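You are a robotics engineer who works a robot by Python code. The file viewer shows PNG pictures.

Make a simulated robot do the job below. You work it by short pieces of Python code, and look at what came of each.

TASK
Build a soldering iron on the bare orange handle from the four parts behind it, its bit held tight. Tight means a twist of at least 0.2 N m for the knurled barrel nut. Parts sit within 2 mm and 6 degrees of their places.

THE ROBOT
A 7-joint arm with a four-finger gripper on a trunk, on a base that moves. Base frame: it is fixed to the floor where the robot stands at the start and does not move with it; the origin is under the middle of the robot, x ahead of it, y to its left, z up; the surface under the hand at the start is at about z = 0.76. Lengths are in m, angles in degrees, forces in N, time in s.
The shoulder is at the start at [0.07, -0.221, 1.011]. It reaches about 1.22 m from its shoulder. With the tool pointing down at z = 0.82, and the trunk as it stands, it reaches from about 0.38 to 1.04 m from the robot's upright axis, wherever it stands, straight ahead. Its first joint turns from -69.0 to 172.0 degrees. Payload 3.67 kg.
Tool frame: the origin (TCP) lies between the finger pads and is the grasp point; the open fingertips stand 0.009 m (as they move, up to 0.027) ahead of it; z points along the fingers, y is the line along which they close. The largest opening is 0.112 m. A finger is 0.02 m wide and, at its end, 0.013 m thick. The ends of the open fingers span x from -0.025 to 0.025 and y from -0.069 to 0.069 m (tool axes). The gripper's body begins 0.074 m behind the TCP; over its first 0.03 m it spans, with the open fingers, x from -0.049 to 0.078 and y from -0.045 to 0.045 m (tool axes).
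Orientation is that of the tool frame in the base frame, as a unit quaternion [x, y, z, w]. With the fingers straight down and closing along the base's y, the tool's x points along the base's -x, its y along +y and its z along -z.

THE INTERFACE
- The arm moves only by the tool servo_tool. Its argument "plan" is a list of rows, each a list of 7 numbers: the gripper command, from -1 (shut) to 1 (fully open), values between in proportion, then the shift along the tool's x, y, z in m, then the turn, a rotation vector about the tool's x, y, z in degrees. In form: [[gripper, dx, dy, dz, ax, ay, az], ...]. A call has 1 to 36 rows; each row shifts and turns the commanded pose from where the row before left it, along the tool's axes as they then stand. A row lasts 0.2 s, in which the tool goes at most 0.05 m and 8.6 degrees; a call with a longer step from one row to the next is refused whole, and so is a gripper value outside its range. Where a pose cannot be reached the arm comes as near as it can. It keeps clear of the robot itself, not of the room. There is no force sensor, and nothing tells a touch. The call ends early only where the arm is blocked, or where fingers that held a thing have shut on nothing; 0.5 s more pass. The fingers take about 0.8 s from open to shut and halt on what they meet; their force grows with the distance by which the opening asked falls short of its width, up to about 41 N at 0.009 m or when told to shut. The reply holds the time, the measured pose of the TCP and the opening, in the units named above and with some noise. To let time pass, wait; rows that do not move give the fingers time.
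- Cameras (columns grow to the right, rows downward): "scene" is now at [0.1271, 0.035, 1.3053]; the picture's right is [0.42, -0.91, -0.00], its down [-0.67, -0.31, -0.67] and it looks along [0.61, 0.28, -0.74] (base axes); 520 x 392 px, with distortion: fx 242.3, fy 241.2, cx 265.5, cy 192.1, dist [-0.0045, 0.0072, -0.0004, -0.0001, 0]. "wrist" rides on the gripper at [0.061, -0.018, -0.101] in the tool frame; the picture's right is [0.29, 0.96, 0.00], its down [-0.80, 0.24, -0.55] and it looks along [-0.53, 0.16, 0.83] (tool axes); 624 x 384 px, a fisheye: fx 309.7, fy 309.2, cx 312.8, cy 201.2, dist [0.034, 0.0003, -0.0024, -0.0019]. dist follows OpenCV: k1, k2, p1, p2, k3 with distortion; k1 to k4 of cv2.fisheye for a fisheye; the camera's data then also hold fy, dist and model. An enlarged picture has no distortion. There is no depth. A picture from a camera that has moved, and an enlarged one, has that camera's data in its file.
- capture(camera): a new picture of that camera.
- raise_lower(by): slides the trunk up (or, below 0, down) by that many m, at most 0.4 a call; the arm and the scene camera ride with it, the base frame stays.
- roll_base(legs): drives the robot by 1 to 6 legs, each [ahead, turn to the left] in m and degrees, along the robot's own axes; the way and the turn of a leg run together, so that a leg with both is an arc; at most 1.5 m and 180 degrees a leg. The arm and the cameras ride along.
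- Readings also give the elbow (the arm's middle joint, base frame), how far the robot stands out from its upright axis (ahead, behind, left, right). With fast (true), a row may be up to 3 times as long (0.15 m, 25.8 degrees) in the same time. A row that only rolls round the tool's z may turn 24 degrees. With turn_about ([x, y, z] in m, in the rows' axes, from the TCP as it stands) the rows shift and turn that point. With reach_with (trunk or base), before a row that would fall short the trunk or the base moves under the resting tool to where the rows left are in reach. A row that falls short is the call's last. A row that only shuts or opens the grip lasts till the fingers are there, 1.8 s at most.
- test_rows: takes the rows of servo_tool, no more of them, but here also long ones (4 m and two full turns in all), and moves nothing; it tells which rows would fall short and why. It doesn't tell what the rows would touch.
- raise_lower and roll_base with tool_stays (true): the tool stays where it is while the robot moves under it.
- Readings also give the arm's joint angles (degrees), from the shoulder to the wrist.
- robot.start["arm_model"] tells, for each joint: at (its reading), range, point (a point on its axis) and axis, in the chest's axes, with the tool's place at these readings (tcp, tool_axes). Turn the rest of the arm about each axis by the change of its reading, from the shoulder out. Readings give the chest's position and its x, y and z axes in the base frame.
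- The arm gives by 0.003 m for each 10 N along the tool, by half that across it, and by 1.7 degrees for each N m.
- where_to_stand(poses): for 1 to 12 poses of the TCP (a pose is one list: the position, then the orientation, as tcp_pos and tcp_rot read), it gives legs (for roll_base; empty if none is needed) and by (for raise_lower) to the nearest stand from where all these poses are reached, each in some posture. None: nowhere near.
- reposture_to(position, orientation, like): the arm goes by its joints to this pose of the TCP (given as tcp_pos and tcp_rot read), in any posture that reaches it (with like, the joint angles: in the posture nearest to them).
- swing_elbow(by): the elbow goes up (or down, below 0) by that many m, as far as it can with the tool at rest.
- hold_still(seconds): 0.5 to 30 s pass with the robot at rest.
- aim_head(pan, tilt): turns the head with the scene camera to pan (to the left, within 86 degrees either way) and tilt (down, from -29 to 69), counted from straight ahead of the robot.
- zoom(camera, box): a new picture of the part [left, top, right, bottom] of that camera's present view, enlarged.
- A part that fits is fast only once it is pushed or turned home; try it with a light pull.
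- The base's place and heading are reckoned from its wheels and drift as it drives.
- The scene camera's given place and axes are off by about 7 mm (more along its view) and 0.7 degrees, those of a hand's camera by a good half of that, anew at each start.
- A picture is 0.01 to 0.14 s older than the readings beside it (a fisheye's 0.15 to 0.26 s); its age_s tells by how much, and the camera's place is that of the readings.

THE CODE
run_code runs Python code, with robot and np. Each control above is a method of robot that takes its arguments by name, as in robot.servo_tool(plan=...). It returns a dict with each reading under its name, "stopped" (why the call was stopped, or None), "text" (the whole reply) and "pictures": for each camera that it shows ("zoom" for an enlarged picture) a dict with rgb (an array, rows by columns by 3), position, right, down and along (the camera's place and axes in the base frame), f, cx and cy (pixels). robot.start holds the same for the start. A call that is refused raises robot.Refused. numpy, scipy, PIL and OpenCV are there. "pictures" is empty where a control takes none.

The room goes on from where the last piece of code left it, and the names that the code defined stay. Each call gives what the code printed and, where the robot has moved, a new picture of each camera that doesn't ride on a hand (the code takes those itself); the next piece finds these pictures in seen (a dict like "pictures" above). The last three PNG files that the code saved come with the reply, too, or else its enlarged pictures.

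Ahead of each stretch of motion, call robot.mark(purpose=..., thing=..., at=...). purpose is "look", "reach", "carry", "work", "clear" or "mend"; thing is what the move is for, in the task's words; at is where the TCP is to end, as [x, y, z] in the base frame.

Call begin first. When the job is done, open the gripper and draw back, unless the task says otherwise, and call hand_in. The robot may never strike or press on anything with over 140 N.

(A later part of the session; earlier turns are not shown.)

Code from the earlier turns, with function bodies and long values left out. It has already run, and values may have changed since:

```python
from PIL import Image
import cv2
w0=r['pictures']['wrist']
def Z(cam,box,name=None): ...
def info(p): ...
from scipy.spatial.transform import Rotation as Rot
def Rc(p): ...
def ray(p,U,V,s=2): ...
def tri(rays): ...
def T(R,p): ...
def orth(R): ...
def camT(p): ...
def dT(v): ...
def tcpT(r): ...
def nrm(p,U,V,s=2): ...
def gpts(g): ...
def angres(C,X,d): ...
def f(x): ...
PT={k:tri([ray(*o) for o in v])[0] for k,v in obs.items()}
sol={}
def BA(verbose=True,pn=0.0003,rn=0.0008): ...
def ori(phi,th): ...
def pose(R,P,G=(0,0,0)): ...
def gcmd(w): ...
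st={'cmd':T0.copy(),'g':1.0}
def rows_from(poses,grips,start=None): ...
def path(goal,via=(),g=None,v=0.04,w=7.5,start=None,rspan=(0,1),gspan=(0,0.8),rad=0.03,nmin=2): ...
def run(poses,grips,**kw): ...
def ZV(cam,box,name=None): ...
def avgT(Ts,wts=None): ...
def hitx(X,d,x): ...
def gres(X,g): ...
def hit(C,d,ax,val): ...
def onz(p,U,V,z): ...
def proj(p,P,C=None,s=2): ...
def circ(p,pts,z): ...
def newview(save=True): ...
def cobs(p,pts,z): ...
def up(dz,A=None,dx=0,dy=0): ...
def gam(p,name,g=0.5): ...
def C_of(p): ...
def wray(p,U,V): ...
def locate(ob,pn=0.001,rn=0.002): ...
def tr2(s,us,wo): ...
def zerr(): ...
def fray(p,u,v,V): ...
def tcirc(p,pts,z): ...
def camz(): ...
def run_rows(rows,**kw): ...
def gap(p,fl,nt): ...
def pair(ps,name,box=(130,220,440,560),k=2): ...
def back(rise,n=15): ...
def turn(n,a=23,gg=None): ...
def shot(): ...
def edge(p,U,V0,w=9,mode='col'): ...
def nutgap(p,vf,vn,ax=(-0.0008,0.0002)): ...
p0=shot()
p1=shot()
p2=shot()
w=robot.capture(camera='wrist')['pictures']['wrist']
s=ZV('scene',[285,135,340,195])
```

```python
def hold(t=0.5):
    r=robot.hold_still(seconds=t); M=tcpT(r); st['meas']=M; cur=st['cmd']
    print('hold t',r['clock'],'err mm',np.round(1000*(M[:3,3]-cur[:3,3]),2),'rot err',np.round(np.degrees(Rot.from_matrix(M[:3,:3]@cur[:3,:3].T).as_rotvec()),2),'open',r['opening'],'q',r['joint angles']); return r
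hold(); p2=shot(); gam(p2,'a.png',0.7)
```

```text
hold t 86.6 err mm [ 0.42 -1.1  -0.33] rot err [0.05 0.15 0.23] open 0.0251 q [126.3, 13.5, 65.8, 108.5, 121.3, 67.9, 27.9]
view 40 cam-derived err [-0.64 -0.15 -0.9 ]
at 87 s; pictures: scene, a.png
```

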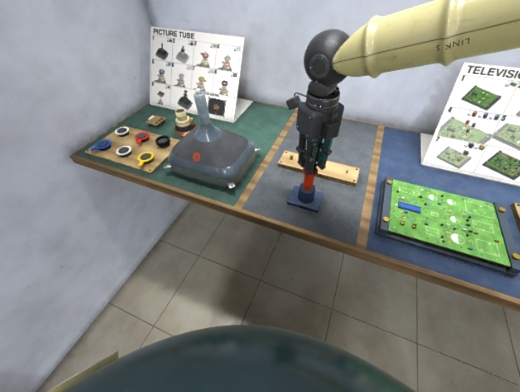

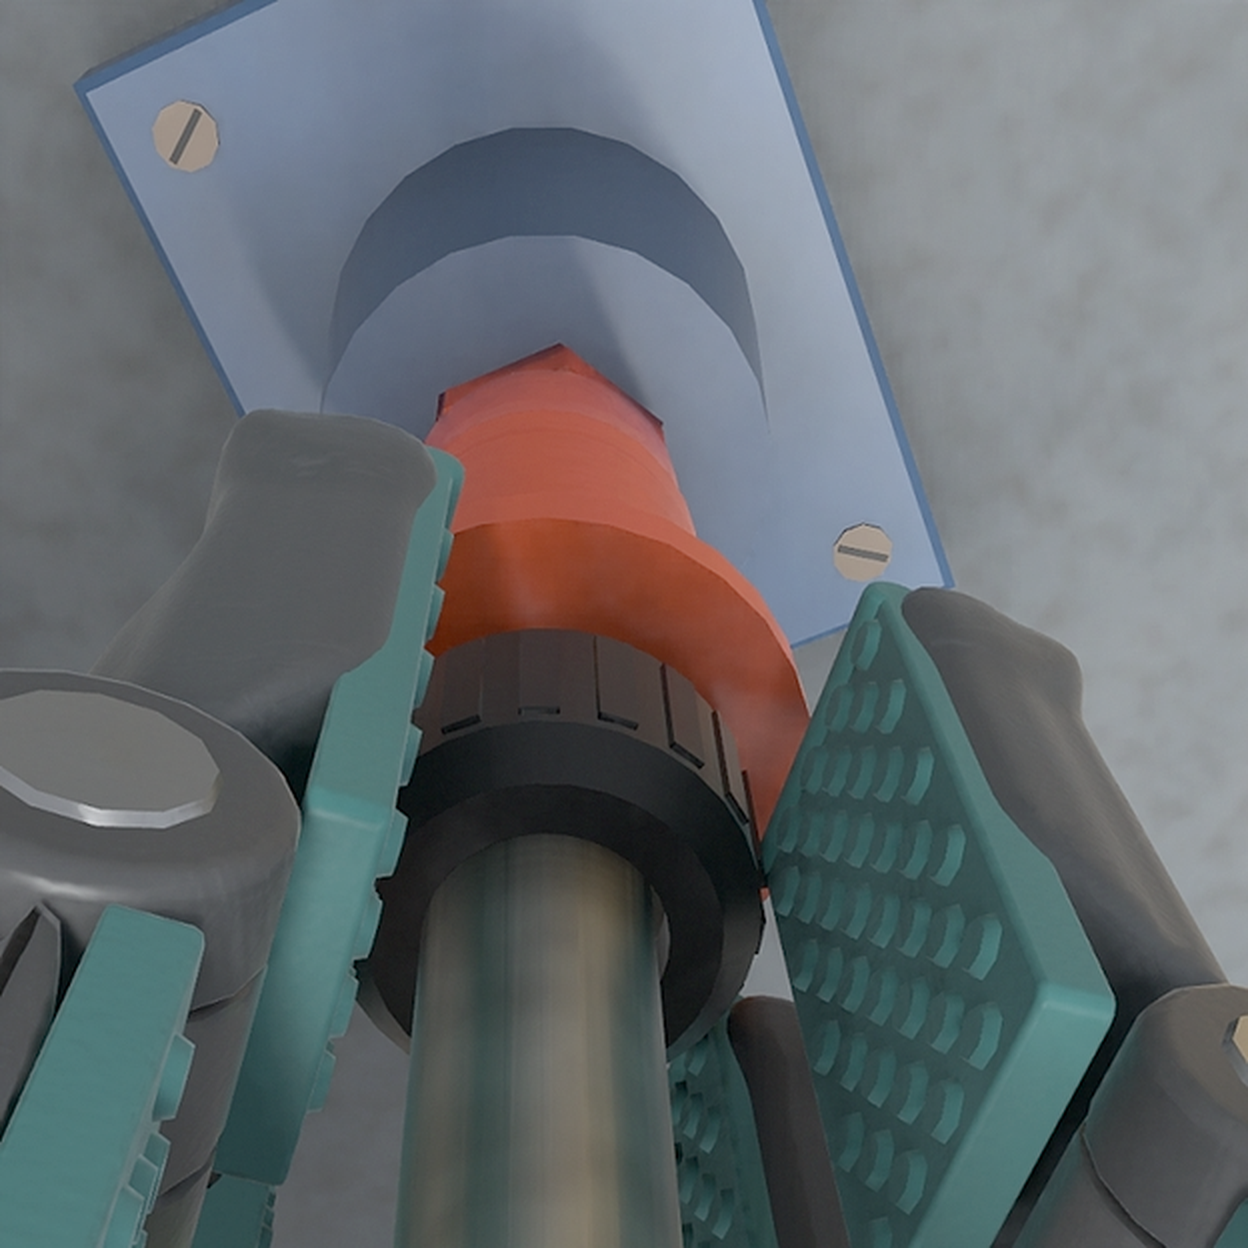

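```python
def fproj(P,V):
    C=V@sol['X']; q=C[:3,:3].T@(P-C[:3,3]); K=np.array([[w0['f'],0,w0['cx']],[0,w0['fy'],w0['cy']],[0,0,1]])
    return cv2.fisheye.distortPoints(np.array([[q[:2]/q[2]]]),K,np.array(w0['dist']))[0,0]
def screw(k):
    u=fproj(PT[k],st['cmd']); p=ZV('wrist',[int(max(0,u[0]-25)),int(max(0,u[1]-25)),int(u[0]+25),int(u[1]+25)])
    c=proj(p,PT[k],st['cmd']@sol['X'],s=1)[0]; a=p['rgb'].astype(float)
    m=((a[:,:,0]-a[:,:,2])>-8) if k[0]=='b' else (a[:,:,0]<0.72*np.median(a[int(c[1])-50:int(c[1])+50,int(c[0])-50:int(c[0])+50,0].max(1)))
    m=cv2.morphologyEx(m.astype(np.uint8),cv2.MORPH_CLOSE,cv2.getStructuringElement(cv2.MORPH_ELLIPSE,(15,15)))
    n,lab,stt,cen=cv2.connectedComponentsWithStats(m); i=1+np.argmin([np.linalg.norm(cen[j]-c)+(1e3 if stt[j,4]<200 else 0) for j in range(1,n)])
    hull=cv2.convexHull(np.argwhere(lab==i)[:,::-1].astype(np.int32)); M=cv2.moments(hull); cc=np.array([M['m10'],M['m01']])/M['m00']
    return PT[k],(p,cc[0]*2+0.5,cc[1]*2+0.5),np.round(cc-c,1)
def twist():
    newview(False); ob=[screw(k) for k in ('b_nl','b_fl','b_fr','scr_nr','scr_fr')]; print([o[2].tolist() for o in ob])
    V=locate([o[:2] for o in ob],pn=0.002,rn=0.02)
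    return np.degrees(Rot.from_matrix(V[:3,:3]@st['cmd'][:3,:3].T).as_rotvec())[2]
w40A=p2; print(nutgap(p2,518,629)); print(twist())
```

```text
(array([39.31, 33.17]), np.float64(6.14))
view 41 cam-derived err [-0.64 -0.15 -0.9 ]
[[-2.6, 2.1], [-1.7, 2.4], [-1.4, 4.3], [-0.6, 2.9], [0.7, 3.0]]
locate cost 0.5 actual-cmd mm [ 0.02  0.03 -0.66] [ 0.01 -0.08  0.02]
0.016588317022742223
at 87 s; pictures: 228_zoom.png, 229_zoom.png, 230_zoom.png
```

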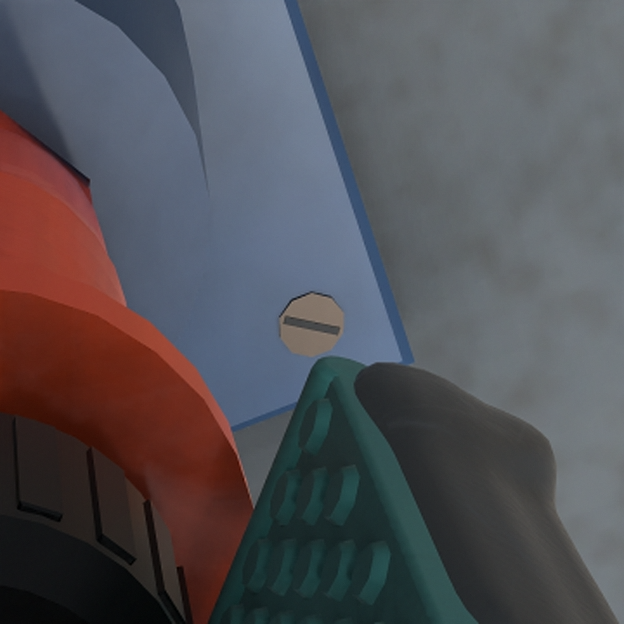

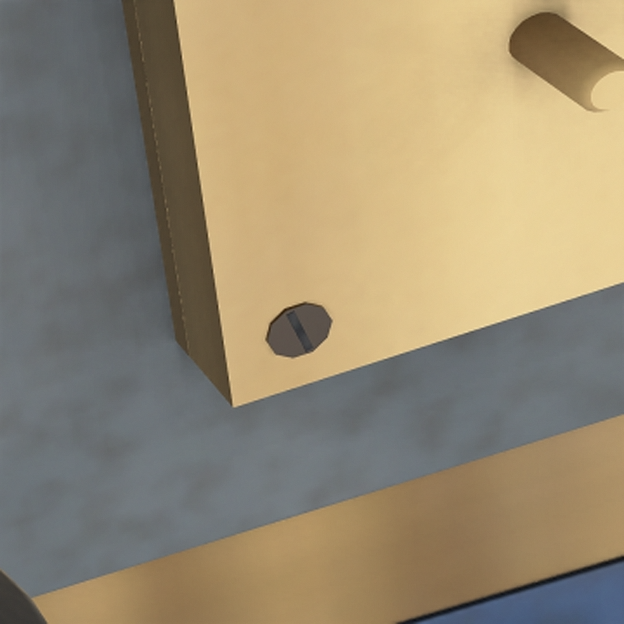

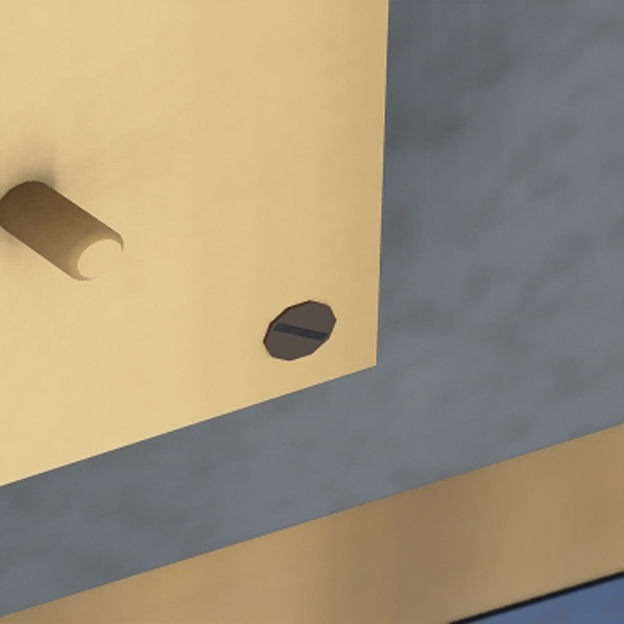

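```python
gf=gcmd(0.014)
robot.mark(purpose='work',thing='knurled barrel nut',at=st['cmd'][:3,3].tolist())
r=run_rows([[gf,0,0,0,0,0,0],[gf,0,0,0,0,0,2.5],[gf,0,0,0,0,0,2.5]])
hold(); print('lag',twist())
p3=ZV('wrist',[250,60,400,230]); gam(p3,'a.png',0.7); pair([w40A,p3],'b.png')
```

```text
stopped None | t 88.2 tcp [0.5932, 0.1309, 0.9189] err mm [ 0.52 -1.4  -0.23] rot err [0.01 0.26 0.67] open 0.0246 q [126.9, 13.3, 65.2, 108.5, 122.1, 67.3, 32.0]
hold t 88.7 err mm [ 0.52 -1.4  -0.23] rot err [0.01 0.26 0.67] open 0.0246 q [126.9, 13.3, 65.2, 108.5, 122.1, 67.3, 32.0]
view 42 cam-derived err [ 1.51 -1.59  1.27]
[[0.8, -4.0], [4.2, 0.1], [-0.7, 5.2], [-3.0, 12.1], [-0.5, 15.8]]
locate cost 0.7 actual-cmd mm [ 0.26 -0.29 -0.52] [0.09 0.13 0.44]
lag 0.43609331595619566
at 89 s; pictures: scene, a.png, b.png
```

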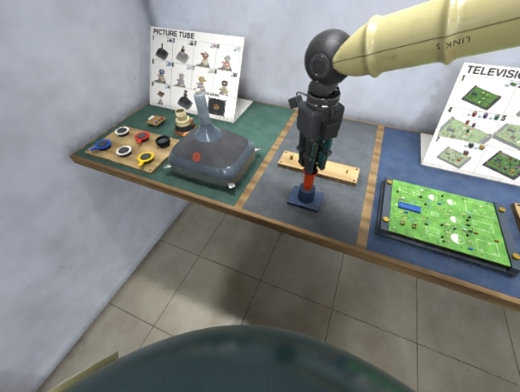

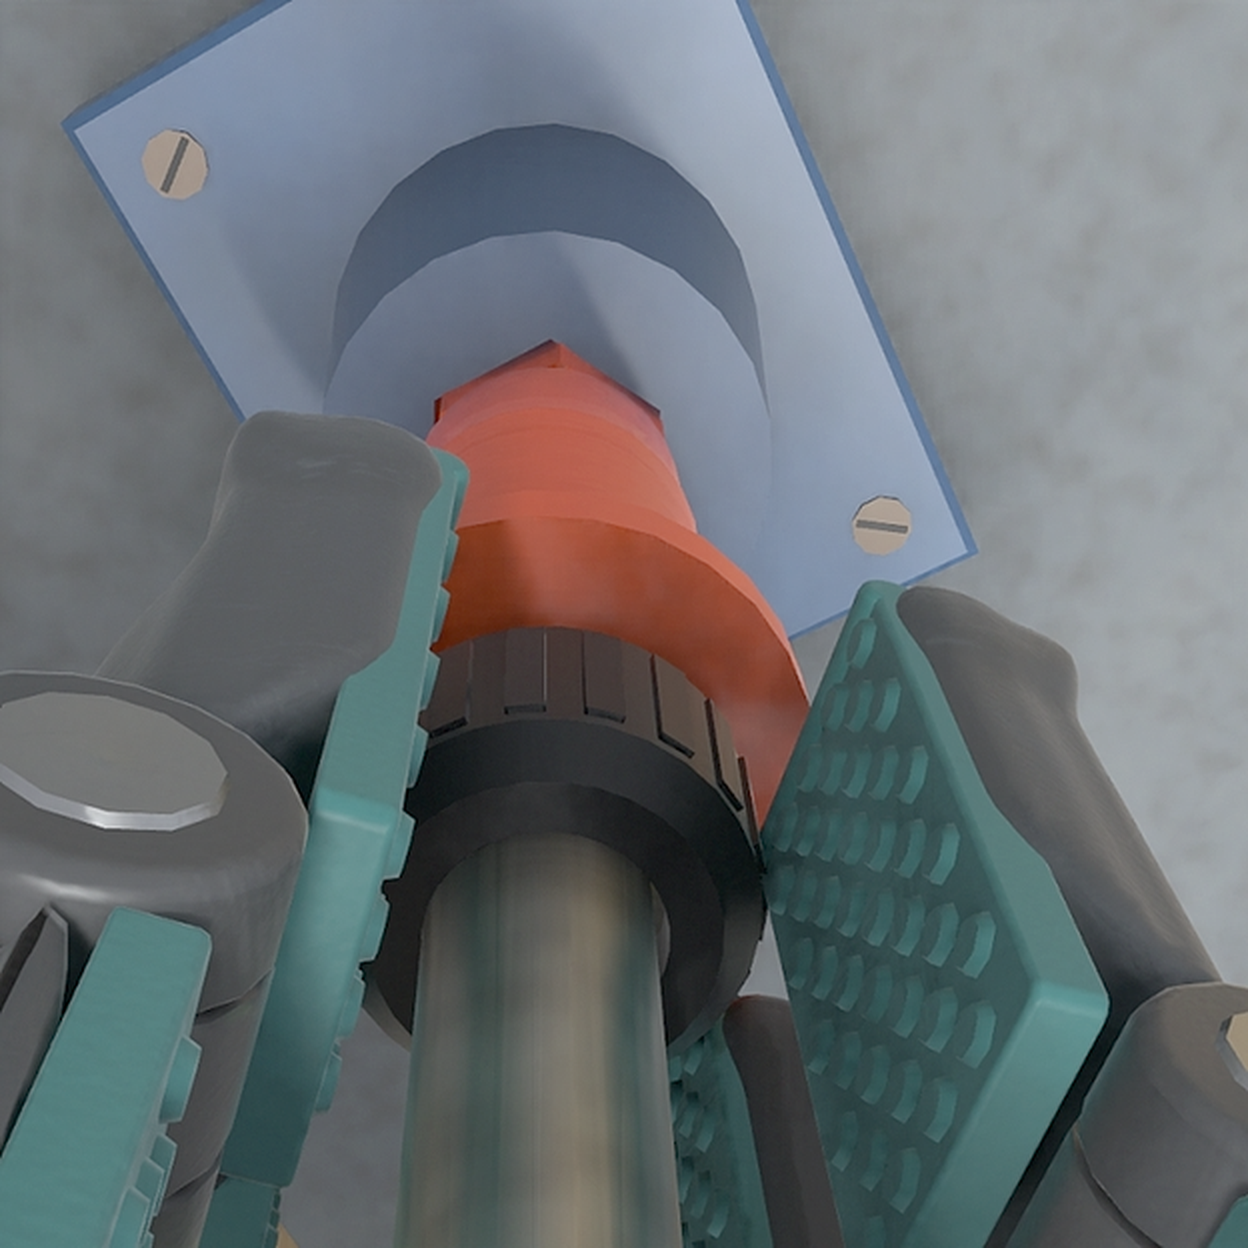

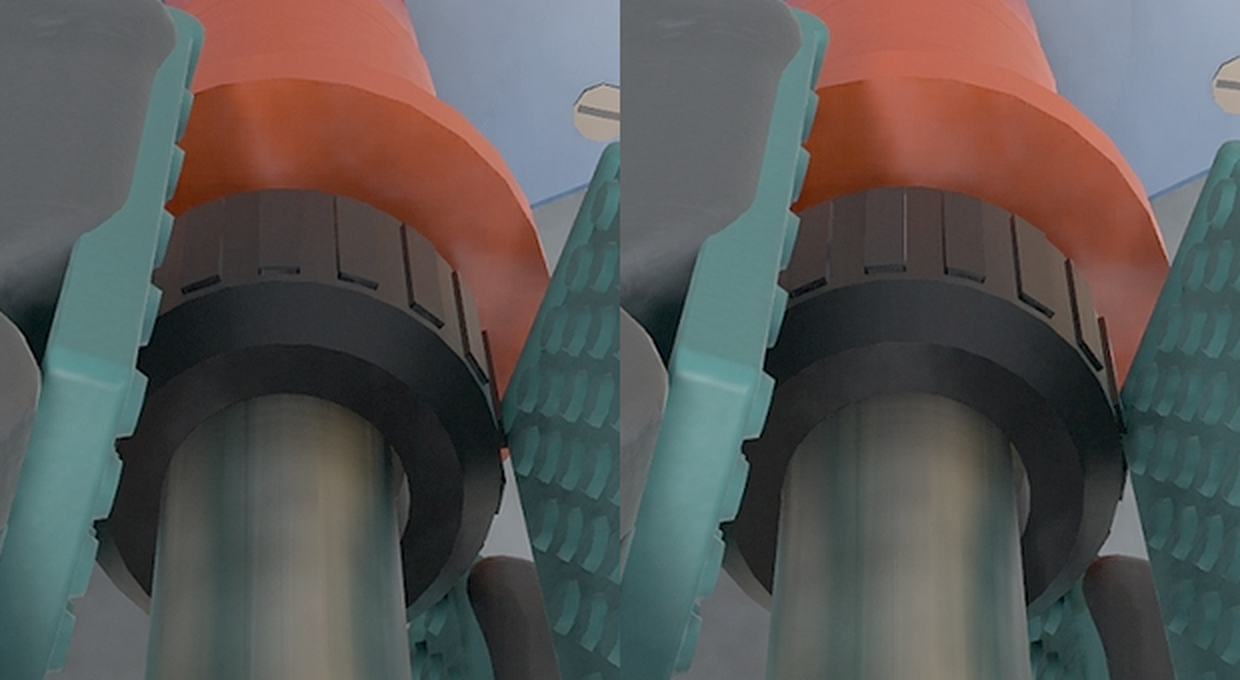

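```python
r=run_rows([[gf,0,0,0,0,0,2],[gf,0,0,0,0,0,2]])
hold(); print('lag',twist())
p4=ZV('wrist',[250,60,400,230]); gam(p4,'a.png',0.7); pair([p3,p4],'b.png')
```

```text
stopped None | t 89.4 tcp [0.5931, 0.1312, 0.919] err mm [ 0.42 -1.1  -0.13] rot err [-0.06 -0.15  0.82] open 0.0246 q [127.6, 12.9, 64.6, 108.6, 122.3, 66.7, 35.6]
hold t 89.9 err mm [ 0.42 -1.1  -0.13] rot err [-0.06 -0.15  0.67] open 0.0246 q [127.6, 12.9, 64.6, 108.6, 122.3, 66.7, 35.7]
view 43 cam-derived err [-0.17 -2.63 -0.24]
[[-6.2, -1.5], [-2.2, 3.8], [-8.4, 8.2], [-17.1, 15.2], [-18.3, 19.1]]
locate cost 0.6 actual-cmd mm [-0.03 -0.24 -0.43] [ 0.05 -0.29  0.61]
lag 0.605291989988811
at 90 s; pictures: scene, a.png, b.png
```

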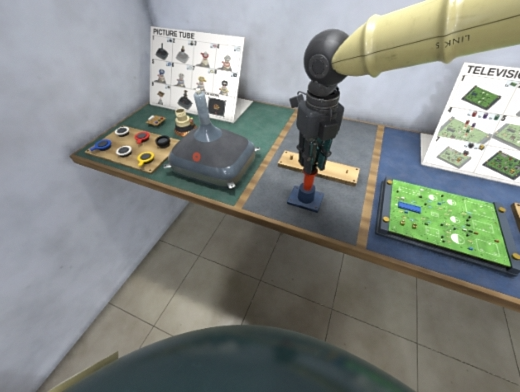

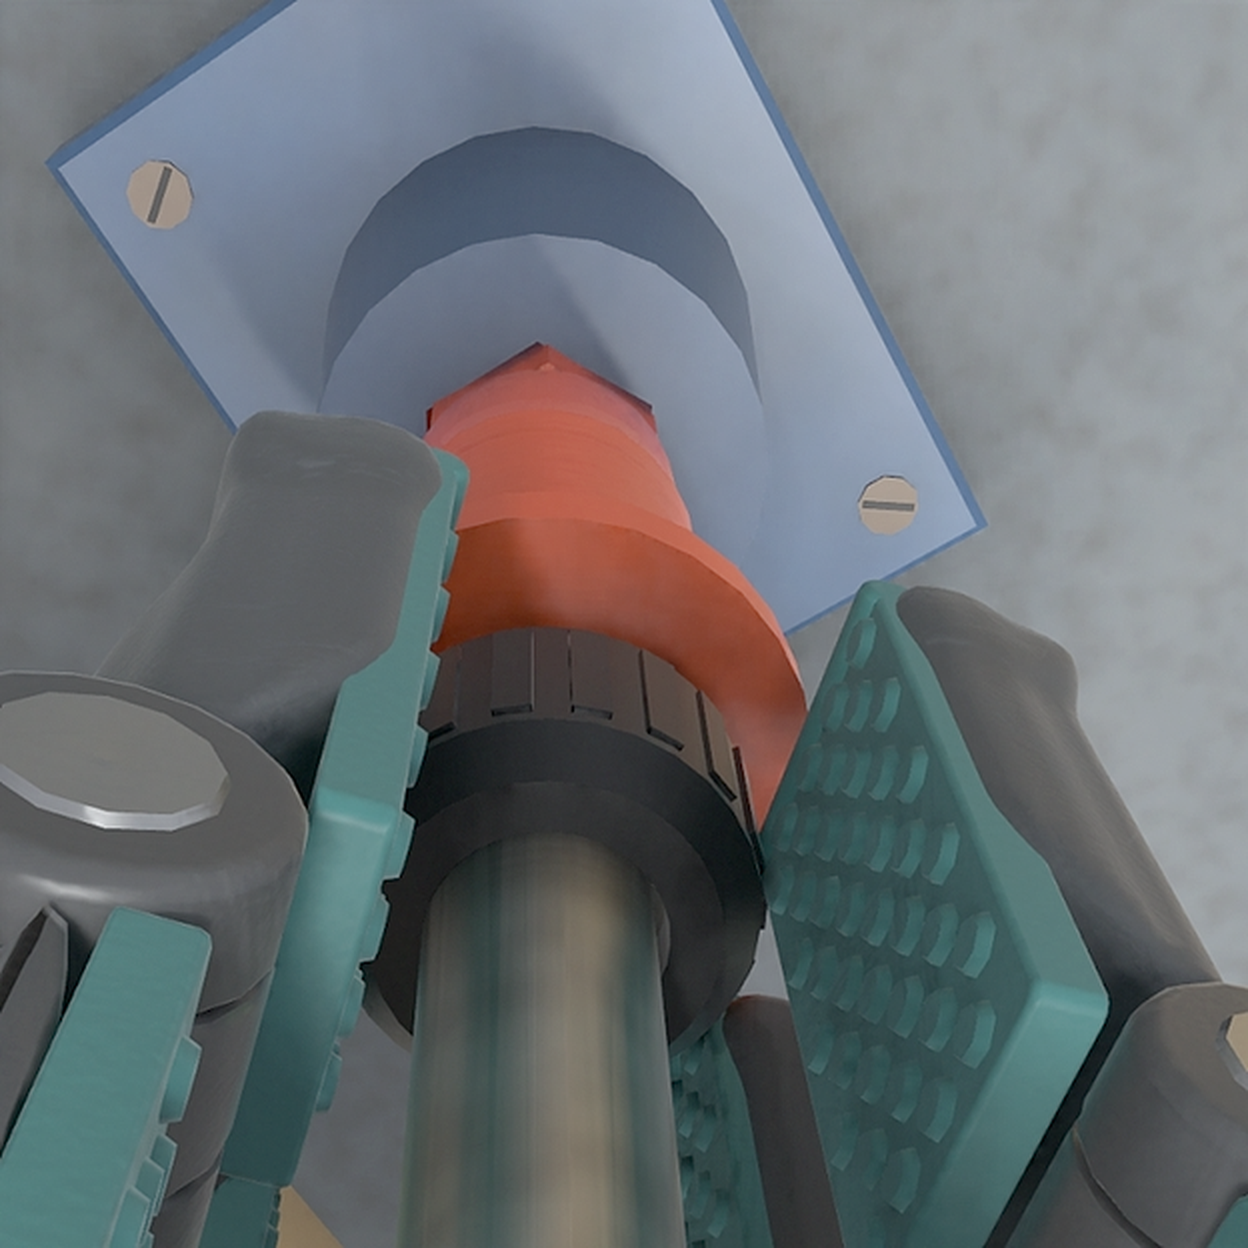

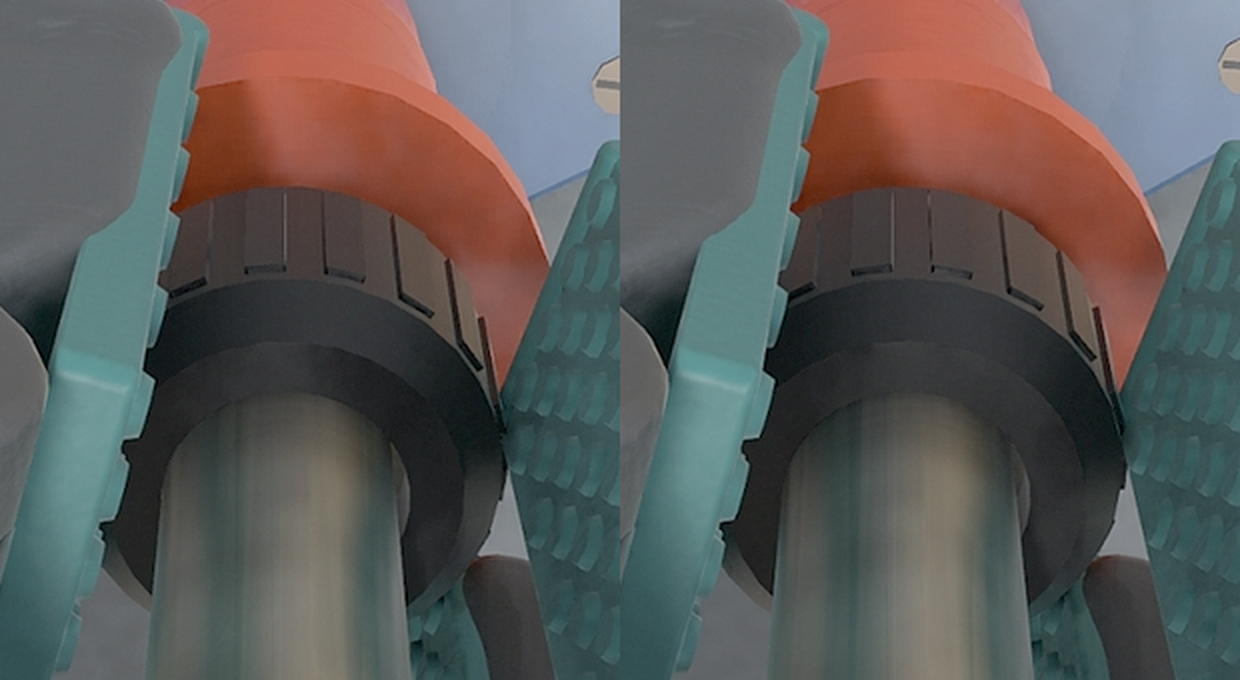

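```python
goal=up(0.18)
robot.mark(purpose='clear',thing='knurled barrel nut',at=goal[:3,3].tolist())
r=run_rows([[gcmd(0.05),0,0,0,0,0,0]])
r=run(*path(goal,g=1.0,v=0.035))
hold()
w=newview(False)
sF=ZV('scene',[280,120,345,215]); gam(sF,'a.png',0.8)
sF2=ZV('scene',[298,153,324,174]); gam(sF2,'b.png',0.7)
wF=ZV('wrist',[270,20,380,150]); gam(wF,'c.png',0.8)
```

```text
stopped None | t 91.5 tcp [0.5935, 0.1322, 0.9185] err mm [ 0.82 -0.1  -0.63] rot err [ 0.15 -0.06  0.05] open 0.0498 q [127.6, 12.9, 64.5, 108.5, 122.5, 66.6, 36.3]
stopped None | t 93.4 tcp [0.5921, 0.1302, 1.0976] err mm [-0.58 -2.1  -1.53] rot err [0.02 0.26 0.05] open 0.1117 q [135.4, 15.0, 72.4, 99.7, 133.1, 81.3, 30.2]
hold t 93.9 err mm [-0.28 -2.1  -1.33] rot err [0.02 0.26 0.05] open 0.1117 q [135.4, 14.9, 72.4, 99.6, 133.1, 81.3, 30.2]
view 44 cam-derived err [-0.59 -0.25 -0.77]
at 94 s; pictures: scene, a.png, b.png, c.png
```

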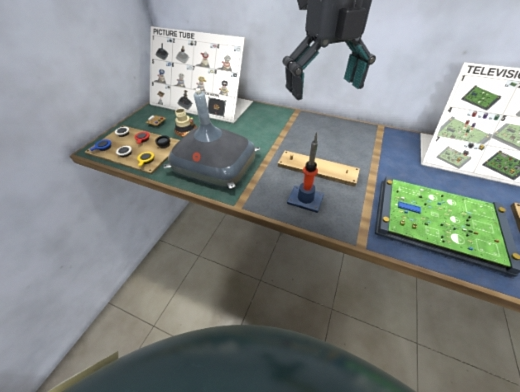

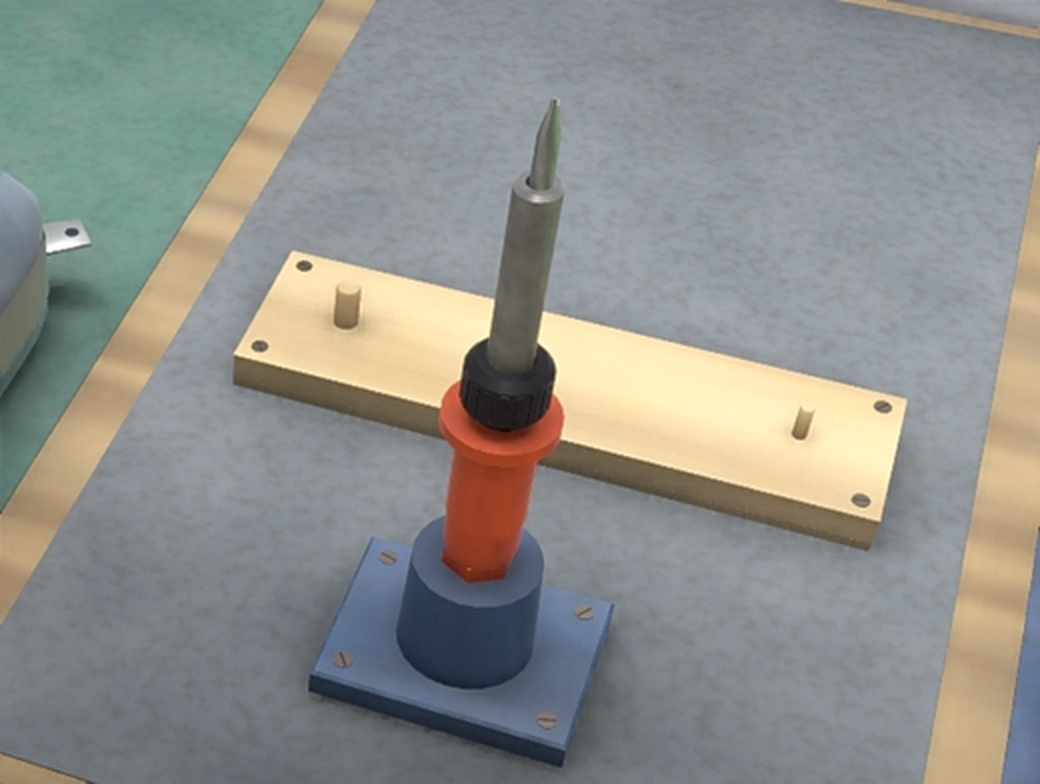

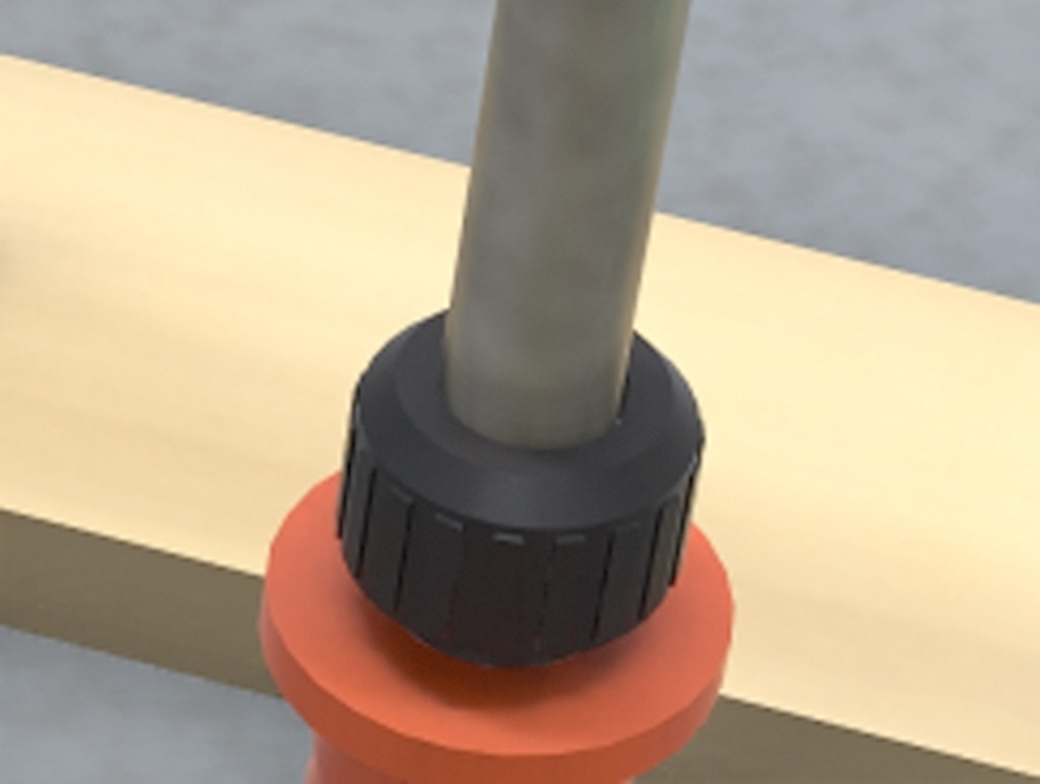

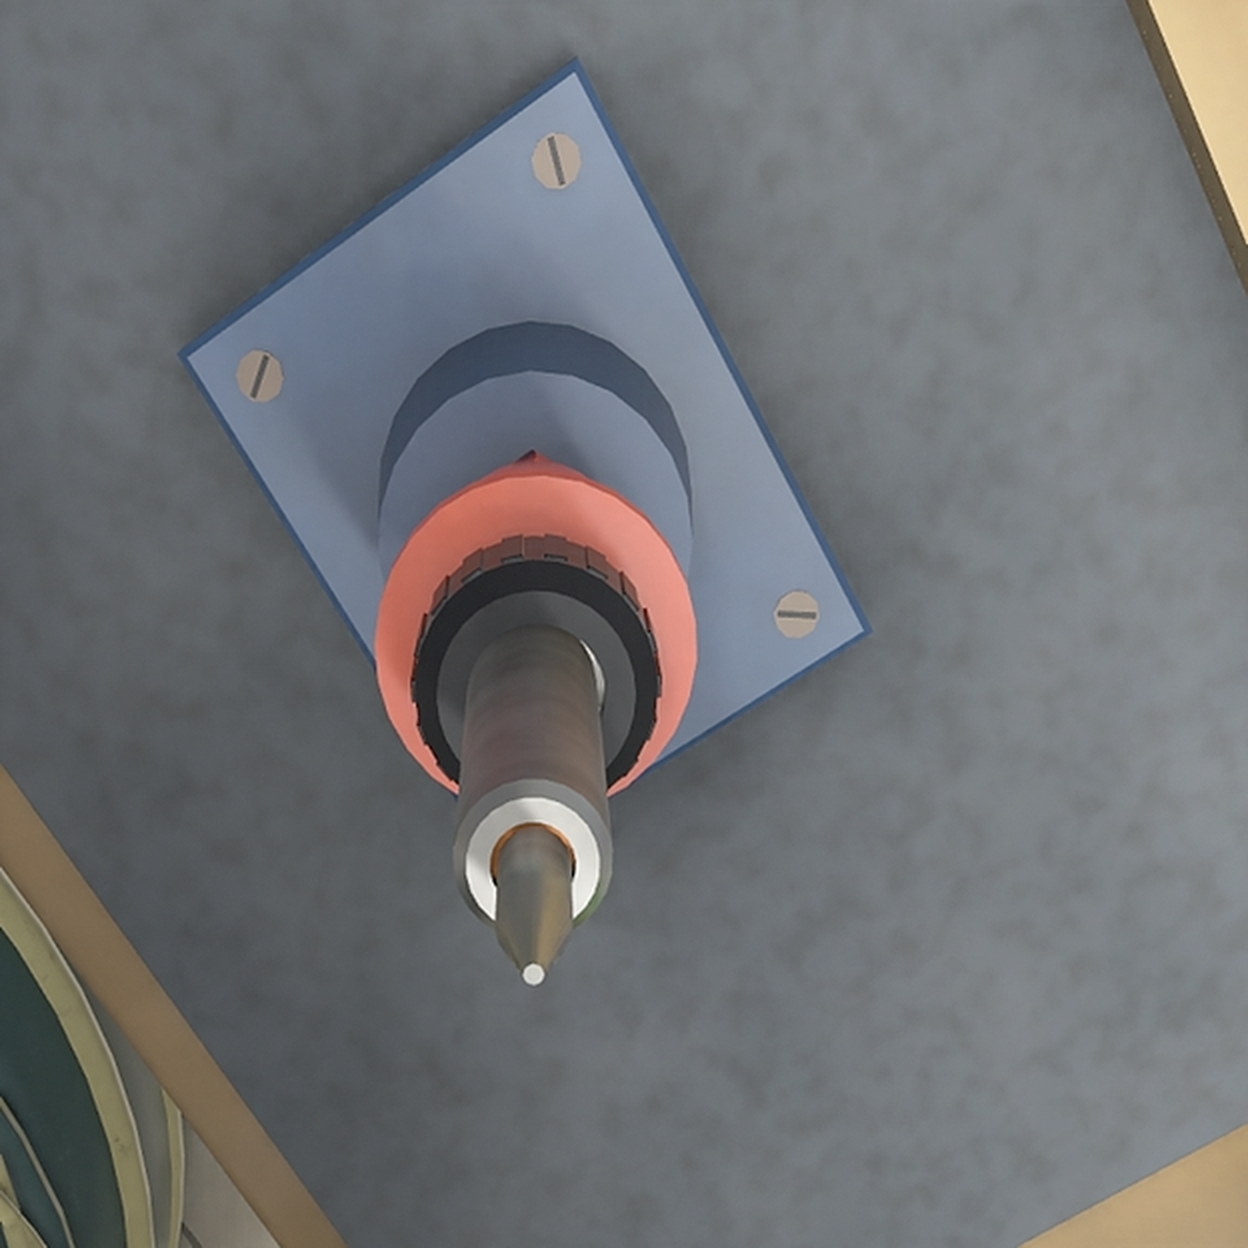

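Request:
hand_in()

```text
Handed in.
```

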